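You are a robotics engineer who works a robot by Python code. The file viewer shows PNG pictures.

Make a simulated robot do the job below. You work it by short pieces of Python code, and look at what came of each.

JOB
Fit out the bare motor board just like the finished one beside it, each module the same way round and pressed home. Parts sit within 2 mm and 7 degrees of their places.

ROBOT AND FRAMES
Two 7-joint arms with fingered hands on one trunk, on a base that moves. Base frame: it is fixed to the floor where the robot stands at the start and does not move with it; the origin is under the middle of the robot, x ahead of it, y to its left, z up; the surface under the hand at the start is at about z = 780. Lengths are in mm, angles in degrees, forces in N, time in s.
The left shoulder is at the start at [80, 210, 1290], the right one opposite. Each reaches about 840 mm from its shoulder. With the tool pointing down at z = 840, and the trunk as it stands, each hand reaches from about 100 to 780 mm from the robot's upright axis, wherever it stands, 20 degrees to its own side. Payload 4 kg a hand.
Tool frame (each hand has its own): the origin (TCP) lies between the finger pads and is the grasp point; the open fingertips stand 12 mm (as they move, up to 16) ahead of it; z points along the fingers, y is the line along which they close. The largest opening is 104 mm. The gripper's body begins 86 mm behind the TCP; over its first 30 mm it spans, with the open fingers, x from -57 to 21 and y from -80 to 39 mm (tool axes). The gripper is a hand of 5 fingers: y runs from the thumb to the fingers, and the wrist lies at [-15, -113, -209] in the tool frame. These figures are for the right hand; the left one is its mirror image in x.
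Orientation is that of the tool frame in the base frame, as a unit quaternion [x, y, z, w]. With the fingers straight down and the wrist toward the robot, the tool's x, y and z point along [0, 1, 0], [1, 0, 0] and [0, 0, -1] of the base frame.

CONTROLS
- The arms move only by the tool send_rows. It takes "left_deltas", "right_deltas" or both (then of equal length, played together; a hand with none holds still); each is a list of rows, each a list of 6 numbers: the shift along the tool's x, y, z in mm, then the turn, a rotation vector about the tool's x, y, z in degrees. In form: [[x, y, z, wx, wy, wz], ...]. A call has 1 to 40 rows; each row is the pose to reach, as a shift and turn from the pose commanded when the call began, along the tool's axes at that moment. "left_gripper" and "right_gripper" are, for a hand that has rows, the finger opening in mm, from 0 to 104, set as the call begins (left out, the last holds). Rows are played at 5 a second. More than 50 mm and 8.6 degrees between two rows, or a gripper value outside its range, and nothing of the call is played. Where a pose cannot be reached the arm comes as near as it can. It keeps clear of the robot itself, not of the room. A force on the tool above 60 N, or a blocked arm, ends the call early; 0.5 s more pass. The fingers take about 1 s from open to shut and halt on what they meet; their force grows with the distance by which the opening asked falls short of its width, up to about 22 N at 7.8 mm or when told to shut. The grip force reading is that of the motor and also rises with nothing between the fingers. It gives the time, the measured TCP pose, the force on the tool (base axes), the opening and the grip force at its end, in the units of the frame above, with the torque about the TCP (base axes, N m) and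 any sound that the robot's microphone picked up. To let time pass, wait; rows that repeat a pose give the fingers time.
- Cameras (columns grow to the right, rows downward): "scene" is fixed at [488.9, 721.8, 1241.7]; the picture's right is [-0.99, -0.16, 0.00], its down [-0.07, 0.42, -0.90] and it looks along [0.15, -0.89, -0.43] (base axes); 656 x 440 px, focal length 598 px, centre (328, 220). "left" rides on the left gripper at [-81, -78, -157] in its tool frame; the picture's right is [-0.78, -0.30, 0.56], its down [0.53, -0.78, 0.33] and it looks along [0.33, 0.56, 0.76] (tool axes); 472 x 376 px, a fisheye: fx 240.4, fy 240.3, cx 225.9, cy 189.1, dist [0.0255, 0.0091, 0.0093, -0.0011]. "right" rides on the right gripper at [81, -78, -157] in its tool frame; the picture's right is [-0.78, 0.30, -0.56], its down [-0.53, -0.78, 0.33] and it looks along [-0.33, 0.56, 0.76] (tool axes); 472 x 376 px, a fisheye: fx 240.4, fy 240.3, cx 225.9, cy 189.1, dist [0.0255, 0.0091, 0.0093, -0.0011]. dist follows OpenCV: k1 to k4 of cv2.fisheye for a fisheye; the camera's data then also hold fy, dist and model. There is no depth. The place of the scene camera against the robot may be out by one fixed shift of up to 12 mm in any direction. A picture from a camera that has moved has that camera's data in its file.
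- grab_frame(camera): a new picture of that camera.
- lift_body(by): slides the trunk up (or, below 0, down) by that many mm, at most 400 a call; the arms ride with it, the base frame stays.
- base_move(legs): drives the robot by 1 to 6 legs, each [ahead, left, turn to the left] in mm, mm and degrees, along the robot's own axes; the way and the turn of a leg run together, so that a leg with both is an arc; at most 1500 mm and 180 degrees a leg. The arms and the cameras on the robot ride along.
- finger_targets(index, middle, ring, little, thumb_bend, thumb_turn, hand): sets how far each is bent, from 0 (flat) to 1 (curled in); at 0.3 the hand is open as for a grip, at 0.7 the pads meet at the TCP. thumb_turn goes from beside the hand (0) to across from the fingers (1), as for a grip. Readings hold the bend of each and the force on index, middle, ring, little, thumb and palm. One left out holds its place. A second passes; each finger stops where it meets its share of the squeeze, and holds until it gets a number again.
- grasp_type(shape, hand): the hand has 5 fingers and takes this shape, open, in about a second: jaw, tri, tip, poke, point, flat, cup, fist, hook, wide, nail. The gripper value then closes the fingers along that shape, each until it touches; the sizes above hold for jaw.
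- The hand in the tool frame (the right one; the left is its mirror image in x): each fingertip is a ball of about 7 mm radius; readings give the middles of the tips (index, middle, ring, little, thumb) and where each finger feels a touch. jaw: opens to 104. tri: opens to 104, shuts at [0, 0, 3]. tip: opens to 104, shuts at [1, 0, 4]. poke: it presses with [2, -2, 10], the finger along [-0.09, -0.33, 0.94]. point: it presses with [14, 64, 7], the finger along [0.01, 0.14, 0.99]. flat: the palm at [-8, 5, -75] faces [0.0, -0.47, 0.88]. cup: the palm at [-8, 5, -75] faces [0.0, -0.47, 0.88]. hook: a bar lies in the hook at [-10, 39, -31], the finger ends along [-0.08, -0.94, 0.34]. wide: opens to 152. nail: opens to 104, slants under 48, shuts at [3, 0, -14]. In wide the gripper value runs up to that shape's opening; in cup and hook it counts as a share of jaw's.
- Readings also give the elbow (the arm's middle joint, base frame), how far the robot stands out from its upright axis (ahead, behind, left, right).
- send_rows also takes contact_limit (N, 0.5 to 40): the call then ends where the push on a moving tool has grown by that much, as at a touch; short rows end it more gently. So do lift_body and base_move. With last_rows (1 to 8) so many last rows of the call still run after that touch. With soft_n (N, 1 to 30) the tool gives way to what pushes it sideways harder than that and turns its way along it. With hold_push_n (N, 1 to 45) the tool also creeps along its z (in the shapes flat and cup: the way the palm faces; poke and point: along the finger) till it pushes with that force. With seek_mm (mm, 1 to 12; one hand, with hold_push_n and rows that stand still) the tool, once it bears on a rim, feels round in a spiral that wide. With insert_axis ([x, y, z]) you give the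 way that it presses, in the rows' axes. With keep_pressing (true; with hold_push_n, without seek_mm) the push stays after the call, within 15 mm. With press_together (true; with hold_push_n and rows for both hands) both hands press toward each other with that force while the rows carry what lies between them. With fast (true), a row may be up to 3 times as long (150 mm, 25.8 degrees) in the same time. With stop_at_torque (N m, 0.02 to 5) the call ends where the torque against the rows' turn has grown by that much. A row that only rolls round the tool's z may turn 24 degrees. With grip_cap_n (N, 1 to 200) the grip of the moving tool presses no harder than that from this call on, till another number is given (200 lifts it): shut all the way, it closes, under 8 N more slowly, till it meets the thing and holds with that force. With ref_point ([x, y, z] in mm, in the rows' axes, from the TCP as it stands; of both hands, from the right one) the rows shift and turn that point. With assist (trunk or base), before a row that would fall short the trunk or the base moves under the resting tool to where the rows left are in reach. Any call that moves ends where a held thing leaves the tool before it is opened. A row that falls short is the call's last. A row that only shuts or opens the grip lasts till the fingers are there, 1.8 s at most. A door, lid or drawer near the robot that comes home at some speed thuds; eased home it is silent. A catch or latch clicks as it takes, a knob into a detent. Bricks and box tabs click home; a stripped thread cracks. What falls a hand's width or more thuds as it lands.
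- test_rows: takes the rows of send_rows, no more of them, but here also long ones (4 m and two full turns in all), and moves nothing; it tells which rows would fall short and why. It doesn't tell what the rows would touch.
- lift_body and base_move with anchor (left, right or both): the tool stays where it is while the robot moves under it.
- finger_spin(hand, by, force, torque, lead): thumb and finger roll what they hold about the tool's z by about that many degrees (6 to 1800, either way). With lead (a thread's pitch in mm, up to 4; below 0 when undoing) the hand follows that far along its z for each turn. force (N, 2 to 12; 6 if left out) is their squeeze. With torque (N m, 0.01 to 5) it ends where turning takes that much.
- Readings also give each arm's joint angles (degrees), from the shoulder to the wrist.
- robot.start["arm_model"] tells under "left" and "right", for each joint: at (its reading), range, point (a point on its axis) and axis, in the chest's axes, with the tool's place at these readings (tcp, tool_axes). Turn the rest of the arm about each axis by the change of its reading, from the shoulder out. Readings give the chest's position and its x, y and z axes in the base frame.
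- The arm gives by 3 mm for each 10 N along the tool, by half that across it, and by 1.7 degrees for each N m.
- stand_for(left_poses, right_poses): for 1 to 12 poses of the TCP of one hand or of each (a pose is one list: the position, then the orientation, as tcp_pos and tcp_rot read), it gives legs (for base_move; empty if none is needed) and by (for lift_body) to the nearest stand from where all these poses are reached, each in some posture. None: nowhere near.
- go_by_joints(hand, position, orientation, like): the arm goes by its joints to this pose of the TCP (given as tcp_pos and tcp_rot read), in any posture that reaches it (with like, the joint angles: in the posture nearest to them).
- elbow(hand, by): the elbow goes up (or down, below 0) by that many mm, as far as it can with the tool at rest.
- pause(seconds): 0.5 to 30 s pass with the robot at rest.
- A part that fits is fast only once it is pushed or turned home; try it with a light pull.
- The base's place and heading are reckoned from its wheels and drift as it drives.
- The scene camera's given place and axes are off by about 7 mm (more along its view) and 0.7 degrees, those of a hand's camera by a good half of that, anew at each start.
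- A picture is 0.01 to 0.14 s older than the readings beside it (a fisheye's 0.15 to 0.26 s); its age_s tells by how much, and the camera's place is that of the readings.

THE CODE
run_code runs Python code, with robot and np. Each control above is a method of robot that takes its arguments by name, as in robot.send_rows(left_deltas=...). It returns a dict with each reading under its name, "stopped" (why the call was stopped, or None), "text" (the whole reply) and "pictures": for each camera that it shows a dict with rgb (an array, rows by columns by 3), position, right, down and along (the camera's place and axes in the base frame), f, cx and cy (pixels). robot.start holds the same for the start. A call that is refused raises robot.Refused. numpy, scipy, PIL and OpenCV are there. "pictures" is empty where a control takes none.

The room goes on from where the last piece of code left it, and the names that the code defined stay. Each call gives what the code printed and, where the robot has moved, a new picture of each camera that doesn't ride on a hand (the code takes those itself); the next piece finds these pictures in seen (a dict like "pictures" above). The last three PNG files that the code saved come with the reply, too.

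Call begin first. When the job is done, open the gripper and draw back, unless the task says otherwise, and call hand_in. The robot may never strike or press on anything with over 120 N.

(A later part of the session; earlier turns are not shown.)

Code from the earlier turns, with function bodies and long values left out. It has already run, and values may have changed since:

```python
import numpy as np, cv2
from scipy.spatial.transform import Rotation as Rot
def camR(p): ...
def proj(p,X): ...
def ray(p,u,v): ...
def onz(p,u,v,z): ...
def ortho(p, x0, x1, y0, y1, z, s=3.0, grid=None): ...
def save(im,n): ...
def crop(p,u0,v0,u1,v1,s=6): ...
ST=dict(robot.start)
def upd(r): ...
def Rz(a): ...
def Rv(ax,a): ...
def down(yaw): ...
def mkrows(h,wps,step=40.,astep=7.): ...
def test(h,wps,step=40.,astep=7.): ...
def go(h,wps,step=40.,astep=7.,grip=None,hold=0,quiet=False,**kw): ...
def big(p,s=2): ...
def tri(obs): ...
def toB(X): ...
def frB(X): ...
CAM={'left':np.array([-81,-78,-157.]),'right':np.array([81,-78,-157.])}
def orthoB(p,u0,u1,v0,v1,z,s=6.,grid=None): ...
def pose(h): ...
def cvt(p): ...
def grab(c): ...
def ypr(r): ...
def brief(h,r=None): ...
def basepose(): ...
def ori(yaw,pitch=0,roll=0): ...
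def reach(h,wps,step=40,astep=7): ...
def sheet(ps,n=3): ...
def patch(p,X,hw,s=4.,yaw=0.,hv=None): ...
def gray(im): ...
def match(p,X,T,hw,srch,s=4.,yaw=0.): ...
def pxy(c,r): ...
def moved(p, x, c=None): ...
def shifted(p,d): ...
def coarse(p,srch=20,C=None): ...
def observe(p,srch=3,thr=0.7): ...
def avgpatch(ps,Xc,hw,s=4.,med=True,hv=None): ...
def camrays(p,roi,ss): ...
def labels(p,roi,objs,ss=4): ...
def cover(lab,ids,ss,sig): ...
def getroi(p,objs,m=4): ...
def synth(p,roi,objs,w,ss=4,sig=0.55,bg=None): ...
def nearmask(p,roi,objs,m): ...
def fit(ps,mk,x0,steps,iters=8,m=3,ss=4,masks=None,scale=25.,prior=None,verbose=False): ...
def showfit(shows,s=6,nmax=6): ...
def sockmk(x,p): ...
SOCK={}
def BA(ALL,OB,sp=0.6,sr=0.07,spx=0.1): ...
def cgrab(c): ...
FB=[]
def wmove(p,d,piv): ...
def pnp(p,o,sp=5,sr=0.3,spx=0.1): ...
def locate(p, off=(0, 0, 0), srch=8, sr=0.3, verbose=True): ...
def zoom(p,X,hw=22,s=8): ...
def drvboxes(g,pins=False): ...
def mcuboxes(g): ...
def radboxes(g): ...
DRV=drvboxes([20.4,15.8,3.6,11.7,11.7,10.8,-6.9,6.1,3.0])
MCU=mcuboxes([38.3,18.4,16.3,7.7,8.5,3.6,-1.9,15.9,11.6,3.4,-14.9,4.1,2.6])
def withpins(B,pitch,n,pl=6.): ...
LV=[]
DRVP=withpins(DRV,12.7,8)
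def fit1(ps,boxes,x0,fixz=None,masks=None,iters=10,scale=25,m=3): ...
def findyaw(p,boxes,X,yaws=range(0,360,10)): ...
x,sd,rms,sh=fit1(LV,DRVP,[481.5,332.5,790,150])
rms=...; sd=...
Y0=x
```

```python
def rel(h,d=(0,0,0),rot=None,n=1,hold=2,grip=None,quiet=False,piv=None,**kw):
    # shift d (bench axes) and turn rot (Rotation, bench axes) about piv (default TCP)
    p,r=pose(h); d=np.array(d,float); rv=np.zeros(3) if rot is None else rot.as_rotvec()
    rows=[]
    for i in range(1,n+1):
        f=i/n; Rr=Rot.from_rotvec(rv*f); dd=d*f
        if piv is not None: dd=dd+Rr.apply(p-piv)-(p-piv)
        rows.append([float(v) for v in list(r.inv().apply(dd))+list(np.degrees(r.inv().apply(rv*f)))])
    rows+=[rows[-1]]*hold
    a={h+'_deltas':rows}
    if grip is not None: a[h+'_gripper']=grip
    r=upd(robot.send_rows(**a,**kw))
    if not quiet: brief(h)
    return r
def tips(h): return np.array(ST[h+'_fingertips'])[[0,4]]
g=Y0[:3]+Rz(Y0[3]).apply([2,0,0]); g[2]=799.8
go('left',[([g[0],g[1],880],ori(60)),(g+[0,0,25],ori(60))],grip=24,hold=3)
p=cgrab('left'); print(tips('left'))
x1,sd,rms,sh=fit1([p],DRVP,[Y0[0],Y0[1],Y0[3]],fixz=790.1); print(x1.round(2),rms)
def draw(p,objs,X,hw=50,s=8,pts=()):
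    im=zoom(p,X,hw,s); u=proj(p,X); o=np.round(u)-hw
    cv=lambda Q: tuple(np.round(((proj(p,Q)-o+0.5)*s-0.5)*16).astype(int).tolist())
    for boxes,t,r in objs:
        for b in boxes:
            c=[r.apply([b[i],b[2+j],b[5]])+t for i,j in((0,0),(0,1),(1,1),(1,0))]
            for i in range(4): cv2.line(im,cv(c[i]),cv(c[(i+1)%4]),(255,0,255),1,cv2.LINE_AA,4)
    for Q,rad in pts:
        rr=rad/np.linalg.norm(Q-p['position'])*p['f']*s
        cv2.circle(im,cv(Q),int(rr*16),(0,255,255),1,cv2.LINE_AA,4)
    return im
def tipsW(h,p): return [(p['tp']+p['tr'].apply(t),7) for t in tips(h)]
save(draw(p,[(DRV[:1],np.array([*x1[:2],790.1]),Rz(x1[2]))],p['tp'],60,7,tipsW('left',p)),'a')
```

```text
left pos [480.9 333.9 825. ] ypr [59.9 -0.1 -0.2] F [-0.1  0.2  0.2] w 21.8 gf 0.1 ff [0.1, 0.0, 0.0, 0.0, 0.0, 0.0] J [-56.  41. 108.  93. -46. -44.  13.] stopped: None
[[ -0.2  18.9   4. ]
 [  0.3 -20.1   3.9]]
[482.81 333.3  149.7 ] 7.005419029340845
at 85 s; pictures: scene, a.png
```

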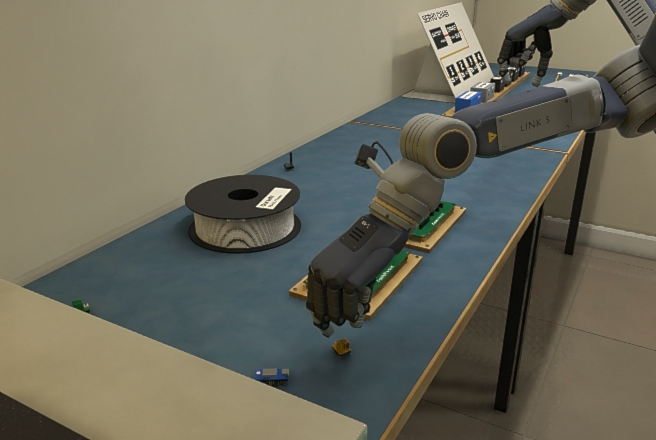

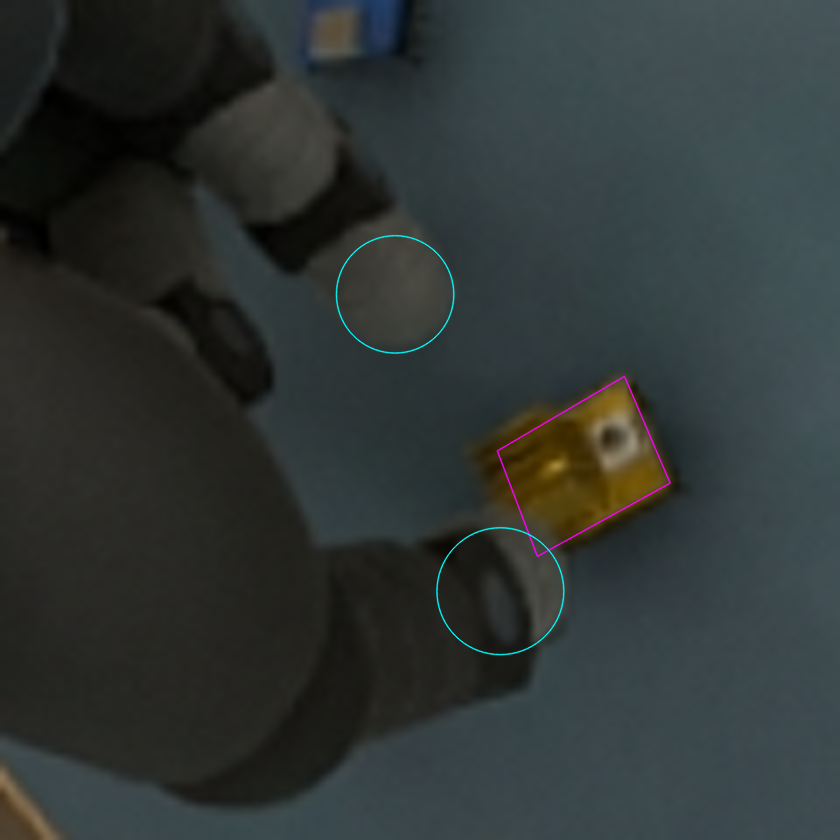

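```python
r=rel('left',[0.3,0.6,-25.3],n=4,contact_limit=3)
p=cgrab('left'); print(tips('left'))
def intool(p,t,r): return p['tr'].inv().apply(t-p['tp']), p['tr'].inv()*r
x1,sd,rms,sh=fit1([p],DRVP,x1,fixz=790.1); print(x1.round(2),rms)
save(draw(p,[(DRV[:1],np.array([*x1[:2],790.1]),Rz(x1[2]))],p['tp'],50,8,tipsW('left',p)),'a')
s=grab('scene'); save(zoom(s,[481,333,810],40,10),'b')
```

```text
left pos [481.2 335.1 798.2] ypr [59.9 -0.1 -0.2] F [-1.   0.1 -0.3] w 21.8 gf 0.0 ff [0.0, 0.1, 0.0, 0.1, 0.0, 0.2] J [-55.  39. 109.  89. -46. -41.  15.] stopped: None
[[ -0.2  18.9   4. ]
 [  0.3 -20.1   3.9]]
[481.56 332.99 151.46] 5.9251639076569464
at 86 s; pictures: scene, a.png, b.png
```

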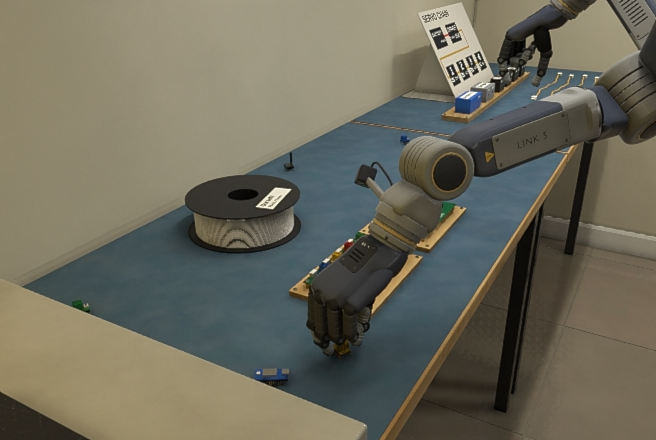

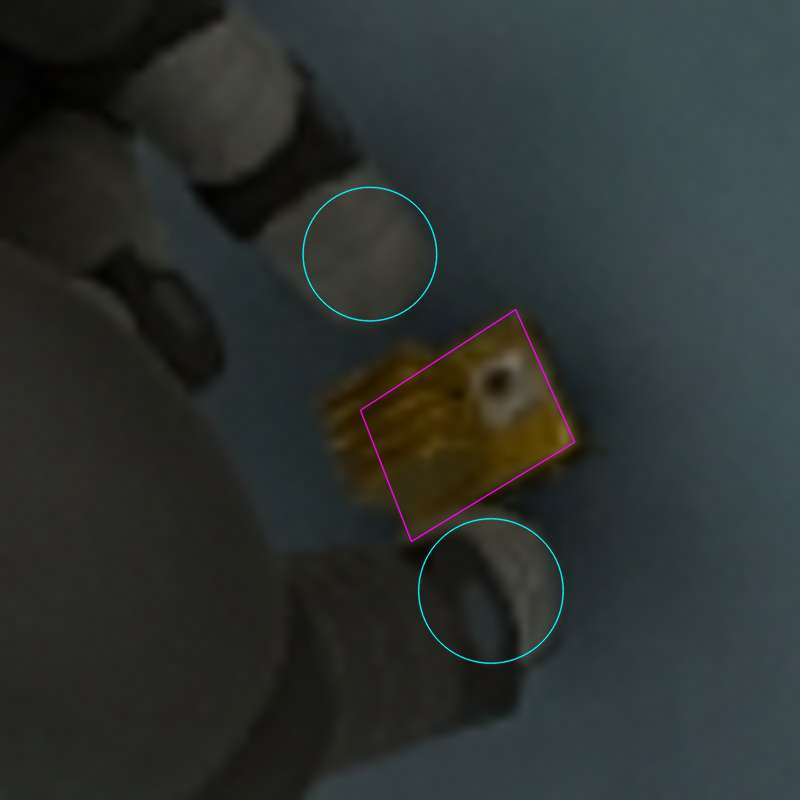

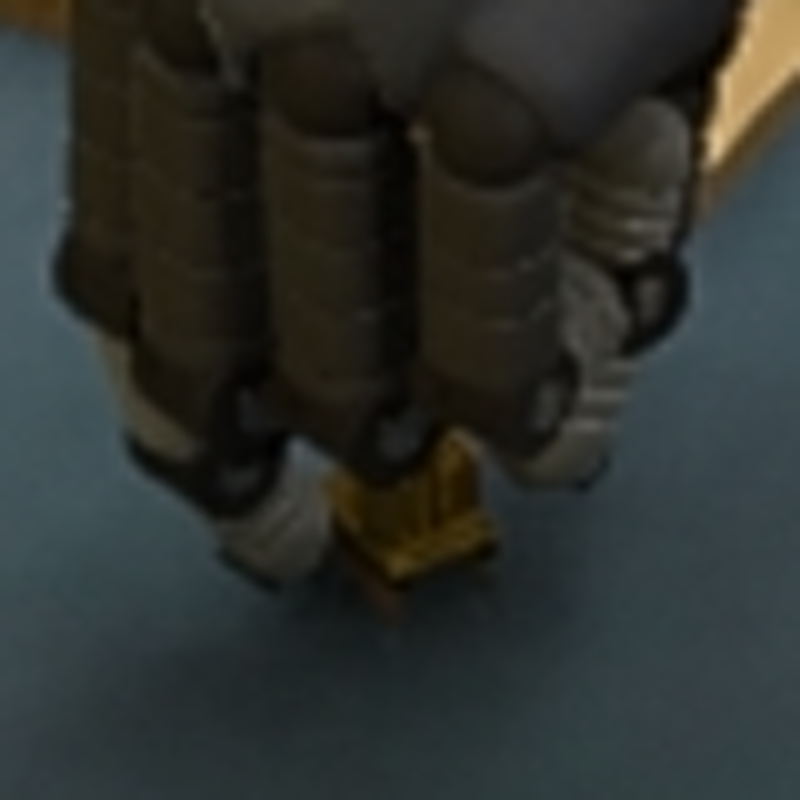

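```python
r=rel('left',[-0.3,0,1.7],n=1)
r=rel('left',[0,0,0],n=1,hold=6,grip=0,grip_cap_n=12)
print(r['text'][:900])
p=cgrab('left'); print(tips('left'))
x1,sd,rms,sh=fit1([p],DRVP,x1,fixz=790.1); print(x1.round(2),rms)
a=draw(p,[(DRV[:1],np.array([*x1[:2],790.1]),Rz(x1[2]))],p['tp'],40,8,tipsW('left',p)); PG=p
r=rel('left',[0,0,30],n=4)
p=cgrab('left'); print(tips('left'))
save(np.hstack([a,zoom(p,p['tp'],40,8)]),'a')
```

```text
left pos [481.6 334.5 800.4] ypr [59.9 -0.1 -0.3] F [-0.1  0.9 -0.8] w 21.8 gf 0.0 ff [0.1, 0.0, 0.0, 0.1, 0.0, 0.0] J [-55.  39. 109.  89. -47. -41.  15.] stopped: None
left pos [481.5 334.6 800.3] ypr [59.9 -0.1 -0.3] F [-0.1  0.3  0.7] w 7.7 gf 11.8 ff [10.8, 0.0, 0.0, 0.0, 10.9, 0.1] J [-55.  39. 109.  89. -47. -41.  15.] stopped: None
t: 89.6
left_tcp_pos: [568.7, 142.8, 800.3]
left_tcp_rot: [0.429, 0.903, 0.0, 0.003]
left_force: [0.0, 0.3, 0.7]
left_mean force: [-0.05, -0.1, 0.2]
left_wrist_torque: [0.01, -0.02, 0.01]
left_width: 7.7
left_finger_force: 11.8
left_shape: tip
left_bend: [0.67, 1.0, 1.0, 1.0, 0.67, 1.0]
left_finger forces: [10.8, 0.0, 0.0, 0.0, 10.9, 0.1]
left_fingertips: [[-2.2, 10.2, 3.9], [8.0, -1.9, -59.6], [25.6, -5.0, -65.0], [37.0, -5.2, -70.0], [-0.4, -10.0, 0.5]]
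left_touch: [[-0.7, 6.4, 4.1], -, -, -, [0.4, -4.8, 2.1]]
left_joint angles: [-55.2, 39.1, 109.0, 89.0, -46.6, -40.9, 15.2]
left_elbow: [214.0, -67.1, 1060.9]
right_tcp_pos: [304.8, -468.5, 1001.1]
right_tcp_rot: [0.823, 0.567, -0.001, -0.001]
right_force: [-1.5, 0.4, 0.2]
right_mean force: [-0.01, 0.05, 0.02]
right_wrist_torque: [0.03, -0.03, -0.01]
right_width: 39.6
right_finger_force: 0.0
right_shape: tip
right_bend: [0.54, 0.93, 0.9
[[ -2.2  10.2   3.9]
 [ -0.4 -10.    0.5]]
[482.35 333.83 147.94] 7.59358006423154
left pos [481.1 333.1 830.7] ypr [59.9 -0.1 -0.3] F [-0.1  0.3  0.3] w 6.7 gf 12.2 ff [10.8, 0.0, 0.0, 0.1, 10.7, 0.1] J [-56.  41. 107.  94. -46. -45.  13.] stopped: None
[[ -2.2  10.2   3.9]
 [ -0.2 -10.1   3.2]]
at 91 s; pictures: scene, a.png
```

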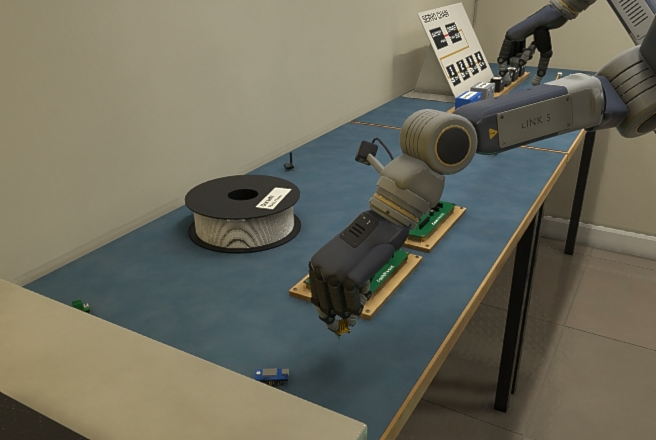

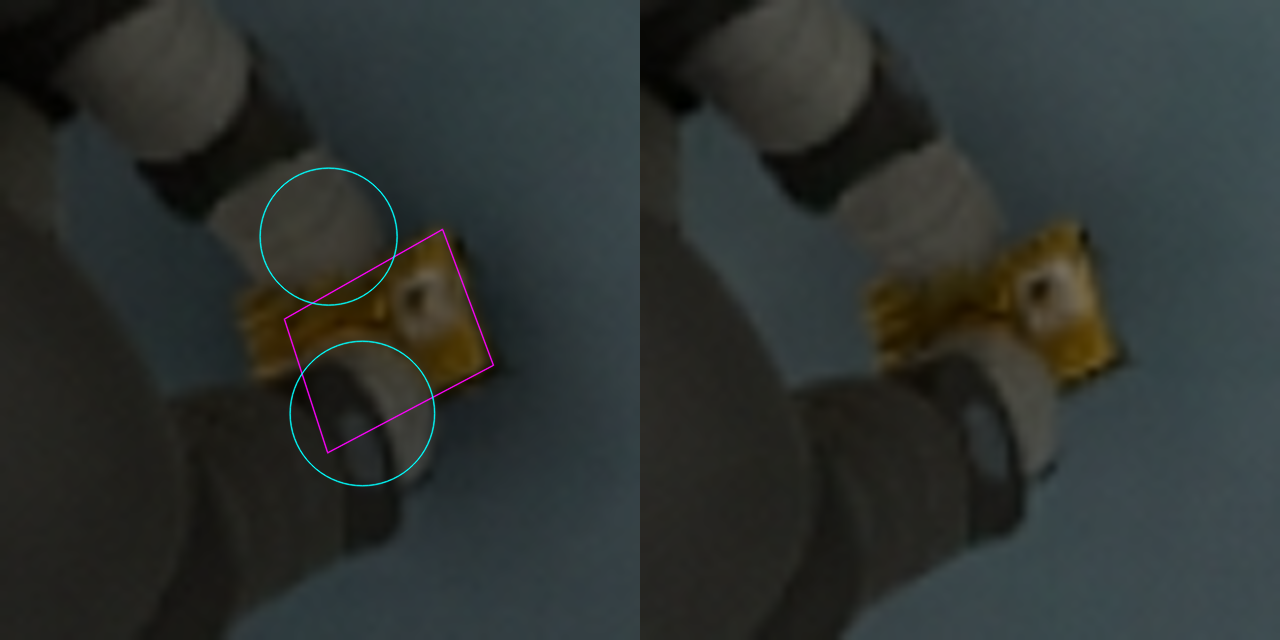

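```python
def obs_pose(h,T,azw,azh=25,dist=190,pitch=-45,camz=895):
    sg=1 if h=='right' else -1
    r=ori(azw-sg*azh,pitch,0)
    c=np.array([T[0]-dist*np.cos(np.radians(azw)),T[1]-dist*np.sin(np.radians(azw)),camz])
    return c-r.apply(CAM[h]),r
go('left',[([481,333,900],ori(60)),([520,200,920],ori(0))],step=25,astep=5)
go('left',[([573,-43,900],ori(-90)),([573,-43,855],ori(-90))],step=25,astep=5)
op=obs_pose('right',[571,-43],50); print(op[0],ypr(op[1]))
print(reach('right',[(op[0]+[-30,-60,80],op[1]),op]))
```

```text
left pos [521.5 200.2 921.3] ypr [-0.3 -0.1 -0.1] F [ 0.5 -0.1  0.6] w 6.5 gf 12.1 ff [10.6, 0.0, 0.1, 0.0, 10.6, 0.1] J [-62.  32.  90. 108. -11. -76. -38.] stopped: None
left pos [573.7 -43.7 852.7] ypr [-89.7   0.2   0.1] F [-0.8  0.  -0.1] w 6.4 gf 11.8 ff [10.7, 0.0, 0.0, 0.1, 10.7, 0.1] J [-38.  47.  55.  52.   0. -88. -96.] stopped: None
[ 633.70368314 -191.73285884  839.13856429] [ 25. -45.   0.]
(True, 'every row is in reach\nright fingertips at the last pose, as now bent (base frame): [[549.0, -402.0, 856.0], [493.0, -415.0, 870.0], [486.0, -432.0, 873.0], [481.0, -443.0, 877.0], [510.0, -405.0, 817.0]]')
at 99 s; pictures: scene
```

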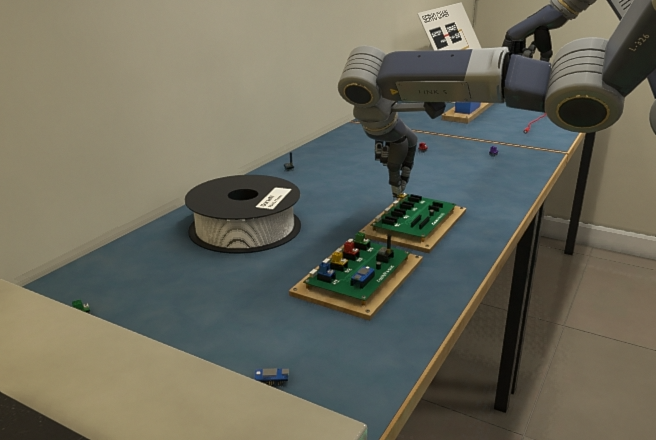

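```python
go('right',[(op[0]+[-30,-60,80],op[1])],grip=12)
go('right',[op],contact_limit=4,hold=2)
pl=cgrab('left'); pr=cgrab('right')
save(np.hstack([big(pl),big(pr)]),'a')
save(np.hstack([zoom(p,pl['tp']-[0,0,10],40,9) for p in(pl,pr)]),'b')
```

```text
right pos [ 606.6 -251.7  917.2] ypr [ 25.2 -44.9   0.1] F [0.6 0.3 0.3] w 10.8 gf 0.0 ff [0.0, 0.0, 0.0, 0.0, 0.0, 0.1] J [ 15.   4.  10.  82.  82. -50. -89.] stopped: None
right pos [ 634.8 -190.6  841.7] ypr [ 24.7 -44.9   0.1] F [-0.2 -0.4  0.1] w 10.8 gf 0.1 ff [0.0, 0.0, 0.0, 0.1, 0.1, 0.0] J [   7.    7.    6.   64.  101.  -37. -111.] stopped: None
at 106 s; pictures: scene, a.png, b.png
```

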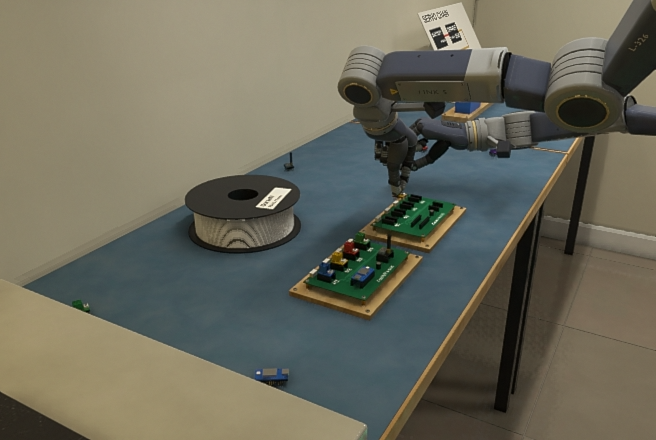

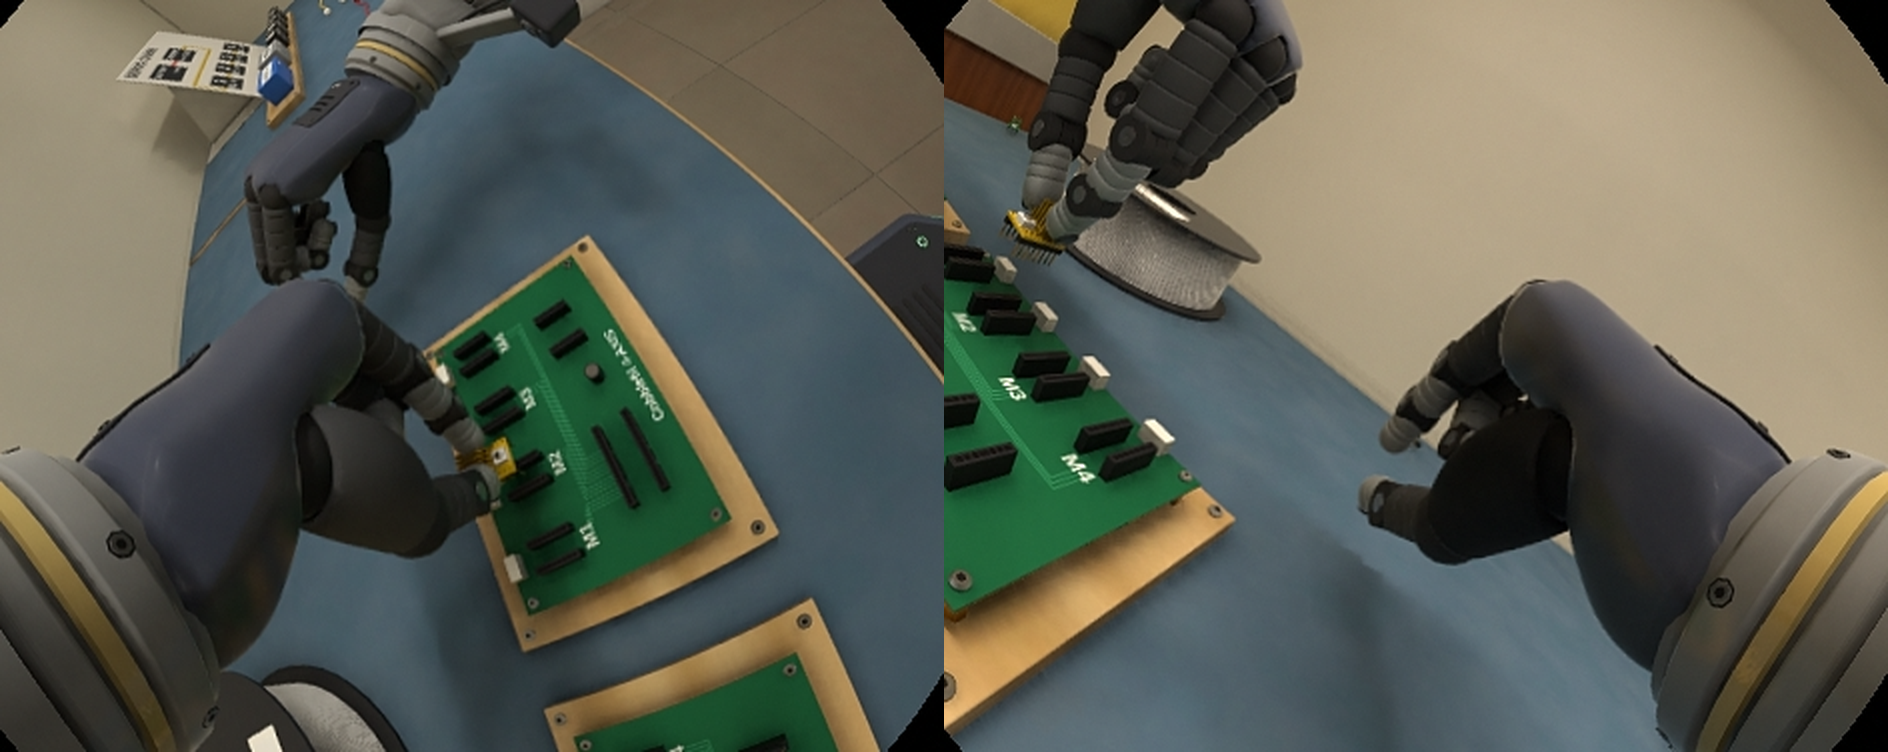

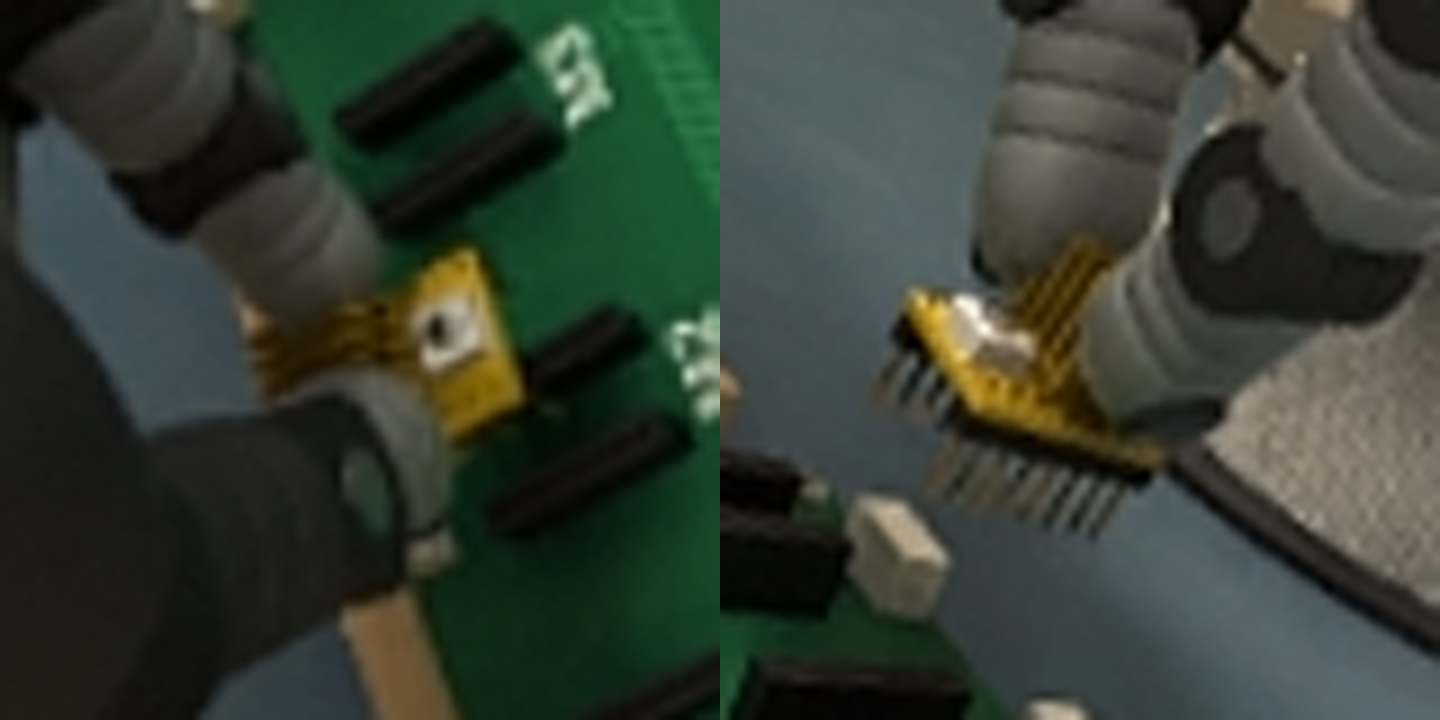

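```python
def synth(p,roi,objs,w,ss=4,sig=0.55,bg=None):
    lab=labels(p,roi,objs,ss); ids=[0]+[i for i in np.unique(lab) if i>0]
    Cv=cover(lab,ids,ss,sig); H,W=Cv.shape[:2]
    Y=p['rgb'][roi[1]:roi[3],roi[0]:roi[2]].reshape(-1,3).astype(float)
    bg=p.get('_bg')
    if bg is None:
        yy,xx=np.mgrid[-1:1:H*1j,-1:1:W*1j]
        A=np.concatenate([Cv,np.stack([Cv[...,0]*xx,Cv[...,0]*yy,Cv[...,0]*xx*yy,Cv[...,0]*xx*xx,Cv[...,0]*yy*yy],-1)],-1).reshape(H*W,-1); B0=0
    else:
        A=Cv[...,1:].reshape(H*W,-1); B0=(Cv[...,:1]*bg[roi[1]:roi[3],roi[0]:roi[2]]).reshape(-1,3)
    Aw=A*w.reshape(-1,1); c=np.linalg.solve(Aw.T@Aw+1e-3*np.eye(A.shape[1]),Aw.T@((Y-B0)*w.reshape(-1,1)))
    return (A@c+B0).reshape(H,W,3),Y.reshape(H,W,3)
def withbg(p,objs,m=2):
    roi=getroi(p,objs,m+2); mk=np.zeros(p['rgb'].shape[:2],np.uint8)
    lab=labels(p,roi,objs,3); a=cv2.resize((lab>0).astype(np.float32),(roi[2]-roi[0],roi[3]-roi[1]),interpolation=cv2.INTER_AREA)>0
    mk[roi[1]:roi[3],roi[0]:roi[2]]=cv2.dilate(a.astype(np.uint8),cv2.getStructuringElement(cv2.MORPH_ELLIPSE,(2*m+1,2*m+1)))
    q=dict(p); q['_bg']=cv2.inpaint(np.ascontiguousarray(p['rgb']),mk,2,cv2.INPAINT_NS).astype(float); return q
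def fingermask(p,h,tp,tr,tp_,both=False):
    m=np.ones(p['rgb'].shape[:2],np.uint8)
    segs=[(tp_[0],tp_[0]+[0,18,-24],7.5,9.5),(tp_[1],tp_[1]+[0,-8,-28],8.7,11)]
    ds=[np.linalg.norm(tp+tr.apply(s[0])-p['position']) for s in segs]
    for i,(a,b,r0,r1) in enumerate(segs):
        if not both and ds[i]>min(ds)+4: continue
        for f in np.linspace(0,1,12):
            Q=tp+tr.apply(a+(b-a)*f); u=proj(p,Q); rr=(r0+(r1-r0)*f)/np.linalg.norm(Q-p['position'])*p['f']*1.05+0.5
            cv2.circle(m,tuple(np.round(u*16).astype(int).tolist()),int(rr*16),0,-1,8,4)
    return m.astype(float)
def R6(x): return Rot.from_euler('ZYX',x[3:6],degrees=True)
def fit6(ps,boxes,x0,masks,extra=[],rounds=3,prior=[3,3,3,10,15,10]):
    x=np.array(x0,float); mk=lambda x,p: extra+[(boxes,x[:3],R6(x))]
    for k in range(rounds):
        qs=[withbg(p,mk(x,p),3 if k==0 else 2) for p in ps]
        x,sd,rms,sh=fit(qs,mk,x,[.35,.35,.35,2,2,2],iters=6,m=2,masks=masks,scale=35,prior=prior)
    return x,sd,rms,sh
def locate3(p,socks,srch=4):
    # translation only: features, then sockets
    o=observe(p,srch,0.72)
    q=p
    if len(o)>=2:
        q,x,e=pnp(p,o,sp=1.0,sr=0.06); print(' feats',list(o),x.round(2),e.round(2))
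    so=sum([sockmk(SOCK[k],None) for k in socks],[])
    return q
op=obs_pose('right',[571,-43],48,azh=13,dist=190); go('right',[op],hold=3)
pl=cgrab('left'); pr=cgrab('right')
ql=locate(pl,sr=0.07); qr=locate3(pr,[])
tp=pl['tp']+ql['corr'][:3]; print(tp,tips('left'))
ms=[fingermask(q,'left',tp,pl['tr'],tips('left')) for q in(ql,qr)]
x,sd,rms,sh=fit6([ql,qr],DRVP,[tp[0]-3,tp[1],tp[2]-9.5,-2,8,0],ms)
print(x.round(2),sd.round(2),rms); save(showfit(sh,10),'a'); save(big(pr),'b')
```

```text
right pos [ 625.  -155.7  837.7] ypr [ 34.9 -45.2  -0.3] F [ 0.2 -0.2 -0.7] w 10.8 gf 0.1 ff [0.1, 0.1, 0.0, 0.1, 0.0, 0.0] J [   7.    9.    5.   61.   98.  -46. -111.] stopped: None
locate n 11 corr [-0.54  0.1   0.03  0.01  0.   -0.  ] err 0.07 0.15
 feats ['w2', 'w4', 'M1', 'M2', 'M3', 'M4', 't4', 'cap'] [ 0.18  0.67 -0.19 -0.05  0.01  0.09] [2.51 0.09 0.02 0.11 0.09 0.08 0.11 0.06]
[573.44891716 -43.84779657 852.73410346] [[-2.2 10.2  3.9]
 [-1.1 -9.4  2. ]]
[570.58 -42.29 841.15  -0.72   3.05   4.72] [0.05 0.05 0.05 0.34 0.31 0.3 ] 8.694975319930792
at 108 s; pictures: scene, a.png, b.png
```

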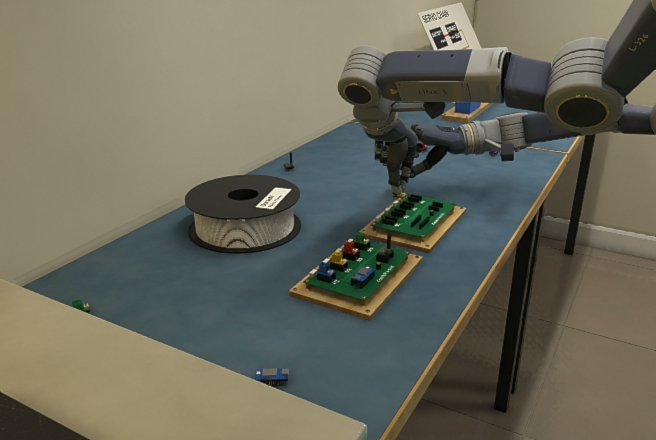

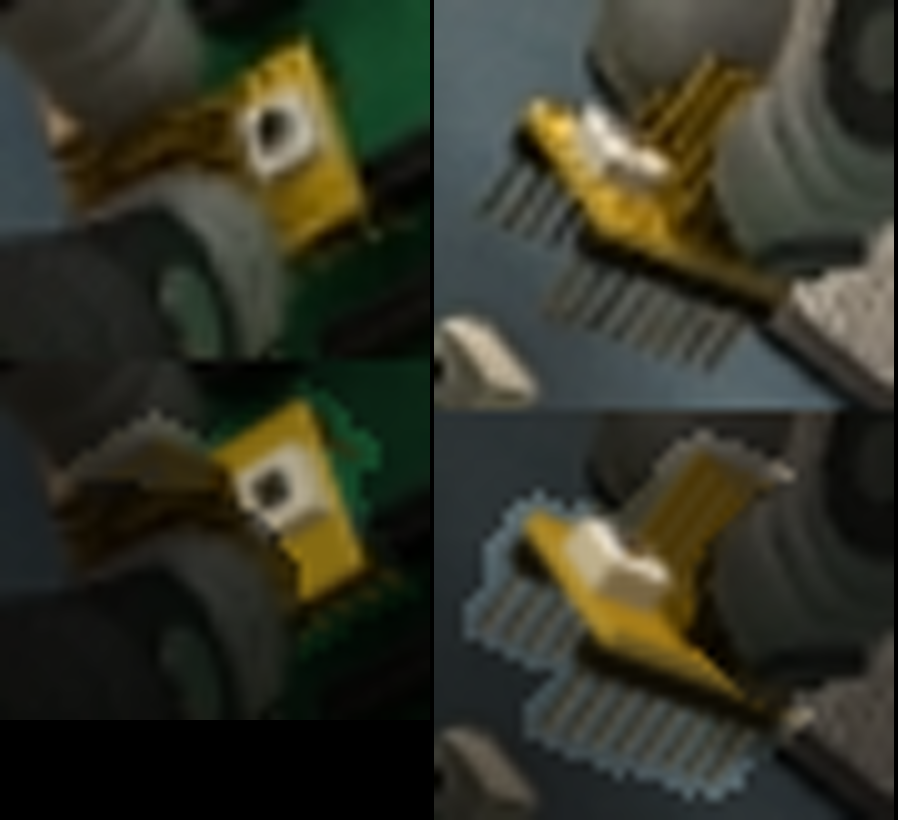

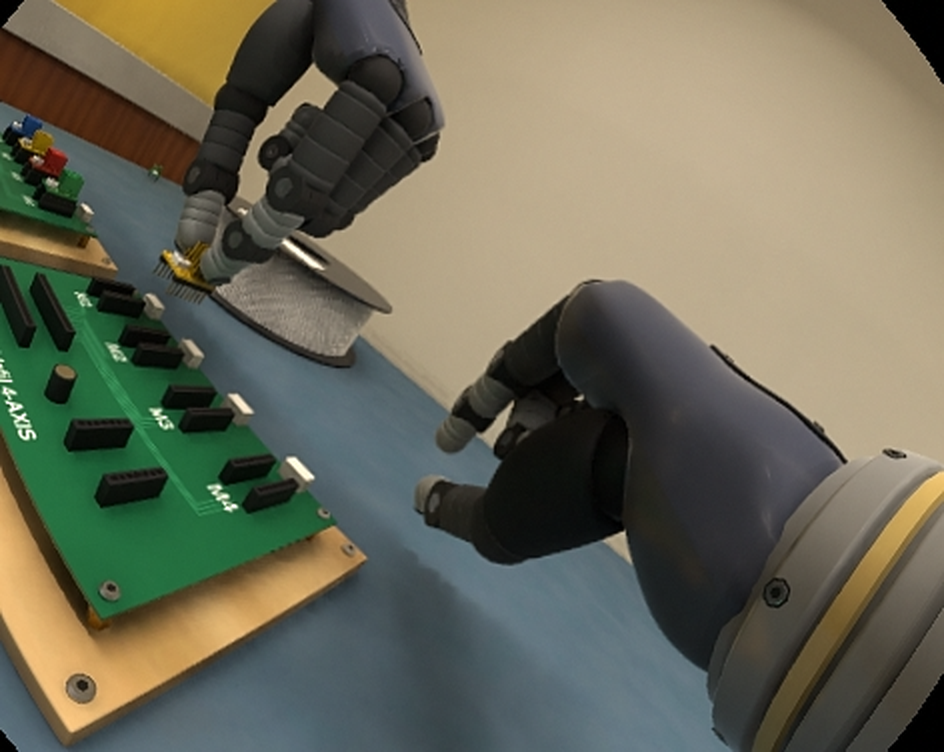

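```python
TGT={k:np.array([SOCK[k][0],SOCK[k][1],812.7,(90 if k=='MCU' else 0)-0.15,0,0]) for k in SOCK}
ALLSOCK=lambda ks: sum([sockmk(SOCK[k],None) for k in ks],[])
def meas(h,boxes,x0,key,both=(True,False),name='a',use=(0,1),extra=True):
    o='right' if h=='left' else 'left'
    pl=cgrab(h); pr=cgrab(o)
    ql=locate(pl,off=OFF,sr=0.07); qr=locate3(shifted(pr,OFF),[])
    tp=pl['tp']+ql['corr'][:3]
    qs=[ql,qr]; ms=[fingermask(q,h,tp,pl['tr'],tips(h),b) for q,b in zip(qs,both)]
    x,sd,rms,sh=fit6([qs[i] for i in use],boxes,x0,[ms[i] for i in use],extra=ALLSOCK([key]) if extra else [])
    print('module',x.round(2),'err',(x-TGT[key]).round(2),'rms',round(rms,1),'tcp',tp.round(2))
    save(showfit(sh,9),name)
    global LAST; LAST=dict(qs=qs,tp=tp,tr=pl['tr'],x=x,ms=ms)
    return x
def align(h,x,key,z,n=3,rotgain=1.,**kw):
    T=TGT[key]; dR=R6(T)*R6(x).inv(); dR=Rot.from_rotvec(dR.as_rotvec()*rotgain)
    p,_=pose(h); piv=p+(x[:3]-LAST['tp'])
    rel(h,[T[0]-x[0],T[1]-x[1],z-x[2]],dR,n=n,piv=piv,**kw)
    return np.array([T[0],T[1],z,*(dR*R6(x)).as_euler('ZYX',degrees=True)])
OFF=np.zeros(3)
x=align('left',x,'M2',822.5,n=4,hold=3)
x=meas('left',DRVP,x,'M2')
```

```text
Traceback (most recent call last):
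  File "code28", line 21, in <module>
    x=align('left',x,'M2',822.5,n=4,hold=3)
  File "code28", line 17, in align
    p,_=pose(h); piv=p+(x[:3]-LAST['tp'])
                              ^^^^
NameError: name 'LAST' is not defined
at 108 s; pictures: none, as the robot has not moved
```

```python
x=meas('left',DRVP,x,'M2',name='b')
x=align('left',x,'M2',822.5,n=4,hold=3)
x=meas('left',DRVP,x,'M2')
```

```text
locate n 11 corr [-0.54  0.1   0.03  0.01  0.    0.  ] err 0.07 0.15
 feats ['w2', 'w4', 'M1', 'M2', 'M3', 'M4', 't4', 'cap'] [ 0.19  0.68 -0.19 -0.04  0.01  0.09] [2.51 0.09 0.02 0.11 0.09 0.08 0.11 0.07]
module [570.57 -42.27 841.14  -0.75   3.     4.68] err [-0.78  0.9  28.44 -0.6   3.    4.68] rms 7.5 tcp [573.45 -43.85 852.73]
left pos [573.5 -42.  835.3] ypr [-89.4  -4.4   3. ] F [ 1.1  0.6 -0.6] w 7.7 gf 11.7 ff [10.8, 0.0, 0.0, 0.1, 10.7, 0.0] J [ -38.   44.   58.   53.    6.  -84. -101.] stopped: None
locate n 11 corr [-0.15 -1.1   0.81 -0.03  0.01 -0.  ] err 0.08 0.25
 feats ['w4', 'M1', 'M2', 'M3', 'M4', 't4', 'cap'] [ 0.66  0.85 -0.24 -0.02  0.06  0.04] [0.11 0.03 0.08 0.15 0.07 0.12 0.19]
module [570.81 -42.58 822.13   1.74   2.81   2.37] err [-0.54  0.59  9.43  1.89  2.81  2.37] rms 8.3 tcp [573.32 -43.11 836.11]
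at 109 s; pictures: scene, b.png, a.png
```

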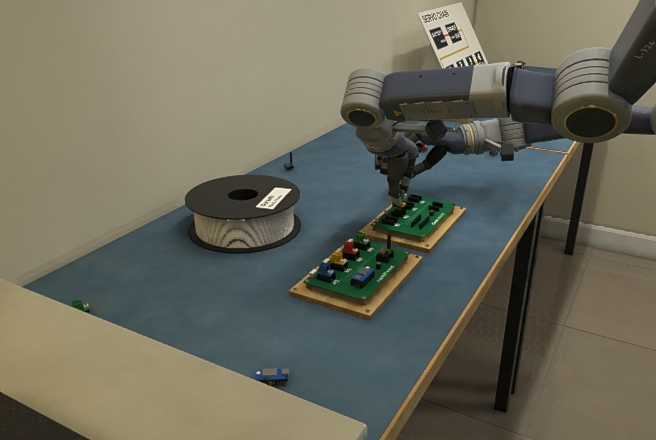

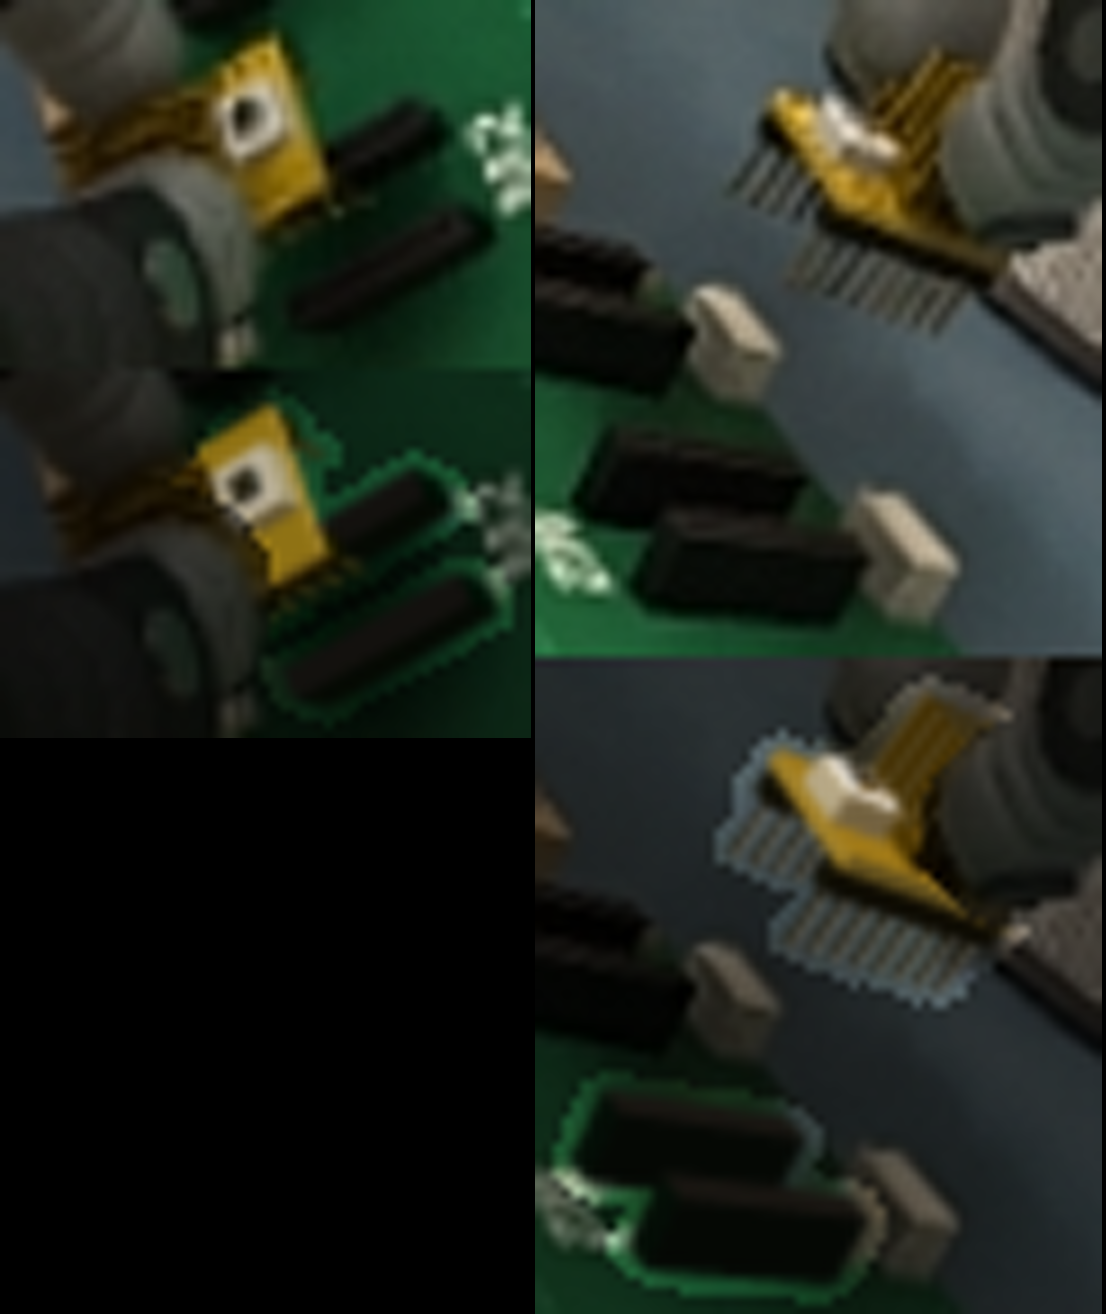

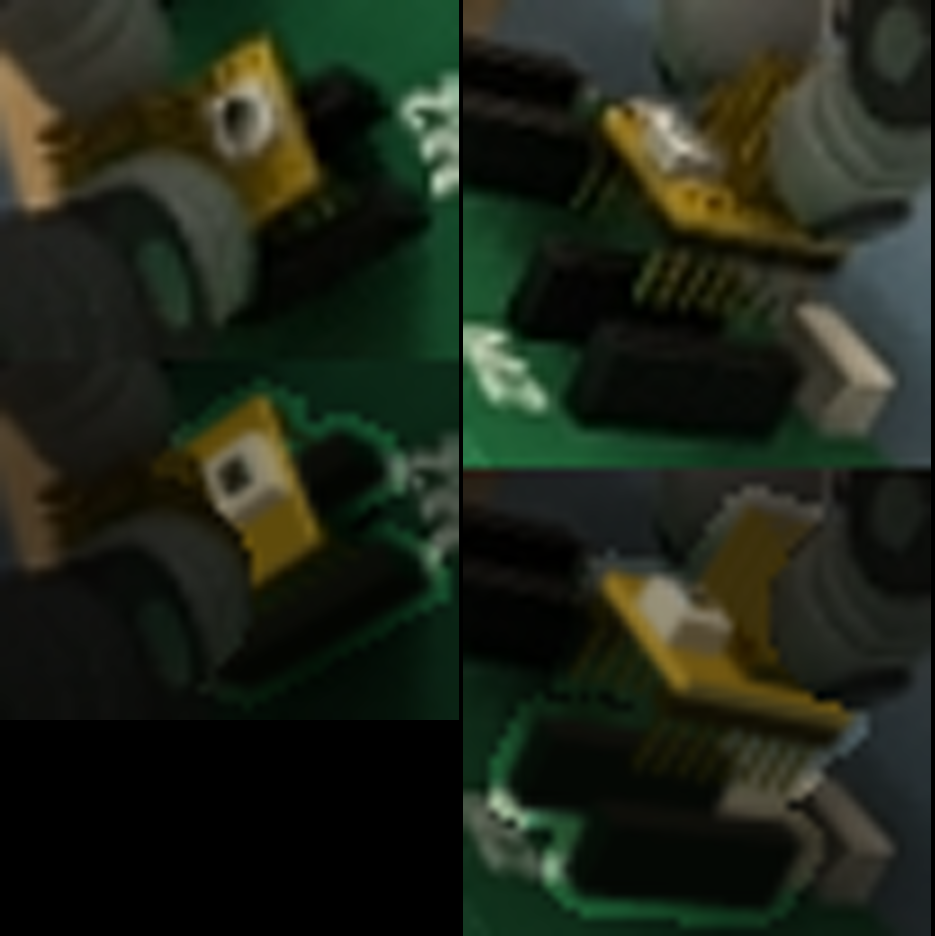

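```python
print(tips('left'),ST.get('left_touch'))
r=upd(robot.pause(seconds=1.0)); brief('left'); print(tips('left'),ST.get('left_touch'))
x=meas('left',DRVP,x,'M2')
for use in((0,),(1,)):
    q=[LAST['qs'][i] for i in use]
    x2,sd,rms,sh=fit6(q,DRVP,x,[LAST['ms'][i] for i in use],extra=ALLSOCK(['M2']),prior=[.5,.5,.5,5,5,5]); print(use,x2.round(2),sd.round(2))
```

```text
[[-1.2 10.   4. ]
 [-1.1 -9.4  2. ]] [[-1.0, 5.2, 3.6], None, None, None, [-0.6, -4.8, 3.4]]
left pos [573.4 -41.9 835.3] ypr [-89.4  -4.4   3. ] F [-0.1 -0.6  0.3] w 7.7 gf 11.8 ff [10.4, 0.0, 0.1, 0.0, 10.5, 0.0] J [ -38.   44.   58.   53.    6.  -84. -101.] stopped: None
[[ -1.2  10.    4. ]
 [ -0.5 -11.3   3.6]] [[-1.0, 5.6, 3.8], None, None, None, [-1.1, -5.5, 2.5]]
locate n 11 corr [-0.15 -1.11  0.9  -0.02  0.   -0.  ] err 0.1 0.24
 feats ['w4', 'M1', 'M2', 'M3', 'M4', 't4', 'cap'] [ 0.65  0.84 -0.2  -0.02  0.06  0.03] [0.1  0.02 0.08 0.14 0.06 0.14 0.17]
module [571.57 -42.35 821.56   1.12   6.08  -1.08] err [ 0.22  0.82  8.86  1.27  6.08 -1.08] rms 8.4 tcp [573.28 -43.02 836.2 ]
(0,) [571.27 -42.56 820.56  -0.84  14.51  -2.56] [0.15 0.16 0.24 0.65 0.96 0.72]
(1,) [571.47 -42.39 821.77   2.64   5.    -0.19] [0.2  0.22 0.13 0.51 0.42 0.44]
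at 110 s; pictures: scene, a.png
```

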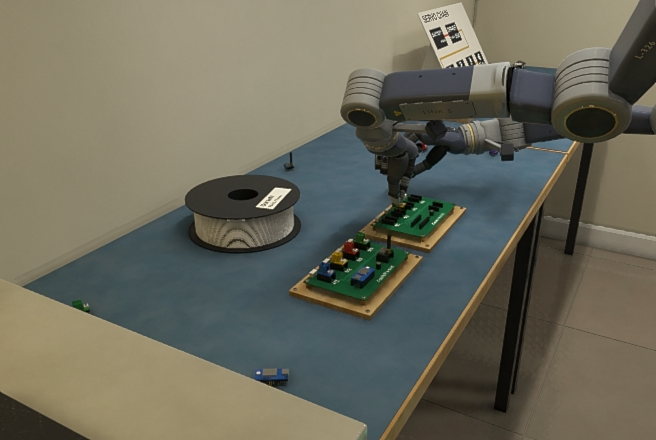

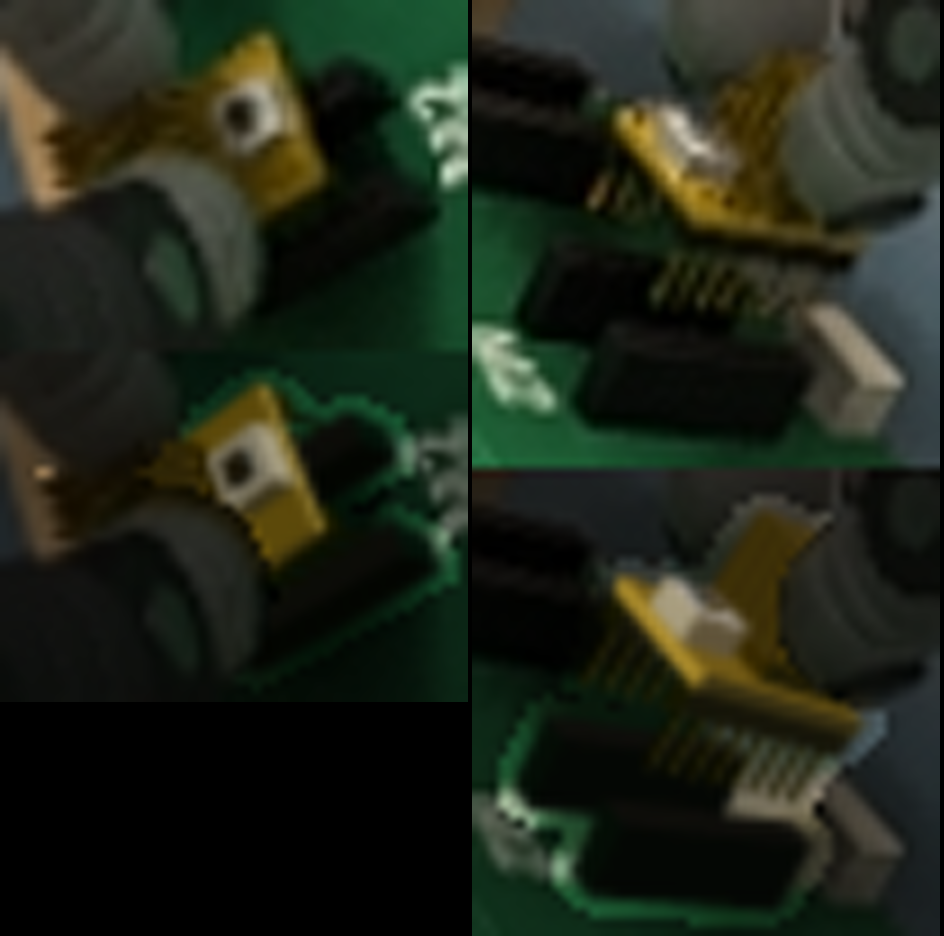

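```python
x=np.array([571.5,-42.37,821.6,1.2,5.0,-0.5])
x=align('left',x,'M2',819.0,n=1,hold=1)
print(tips('left'),ST.get('left_touch'))
x=meas('left',DRVP,x,'M2')
```

```text
left pos [570.9 -43.1 831.3] ypr [-91.1  -4.1   7.7] F [-0.4 -0.5  0.8] w 7.6 gf 11.4 ff [11.2, 0.0, 0.0, 0.0, 10.3, 0.0] J [ -41.   40.   58.   57.    8.  -83. -104.] stopped: None
[[ -1.2  10.    4. ]
 [ -0.5 -11.3   3.6]] [[-1.3, 6.1, 4.8], None, None, None, [-1.7, -5.0, 2.8]]
locate n 11 corr [ 0.48 -0.59  0.59  0.04 -0.01  0.08] err 0.09 0.29
 feats ['w4', 'M1', 'M2', 'M3', 'M4', 't4', 'cap'] [-0.04  0.77  0.3  -0.01  0.02  0.01] [0.14 0.09 0.07 0.05 0.08 0.2  0.24]
module [570.31 -43.22 819.42   2.    -2.52   0.43] err [-1.04 -0.05  6.72  2.15 -2.52  0.43] rms 7.6 tcp [571.37 -43.67 831.89]
at 111 s; pictures: scene, a.png
```

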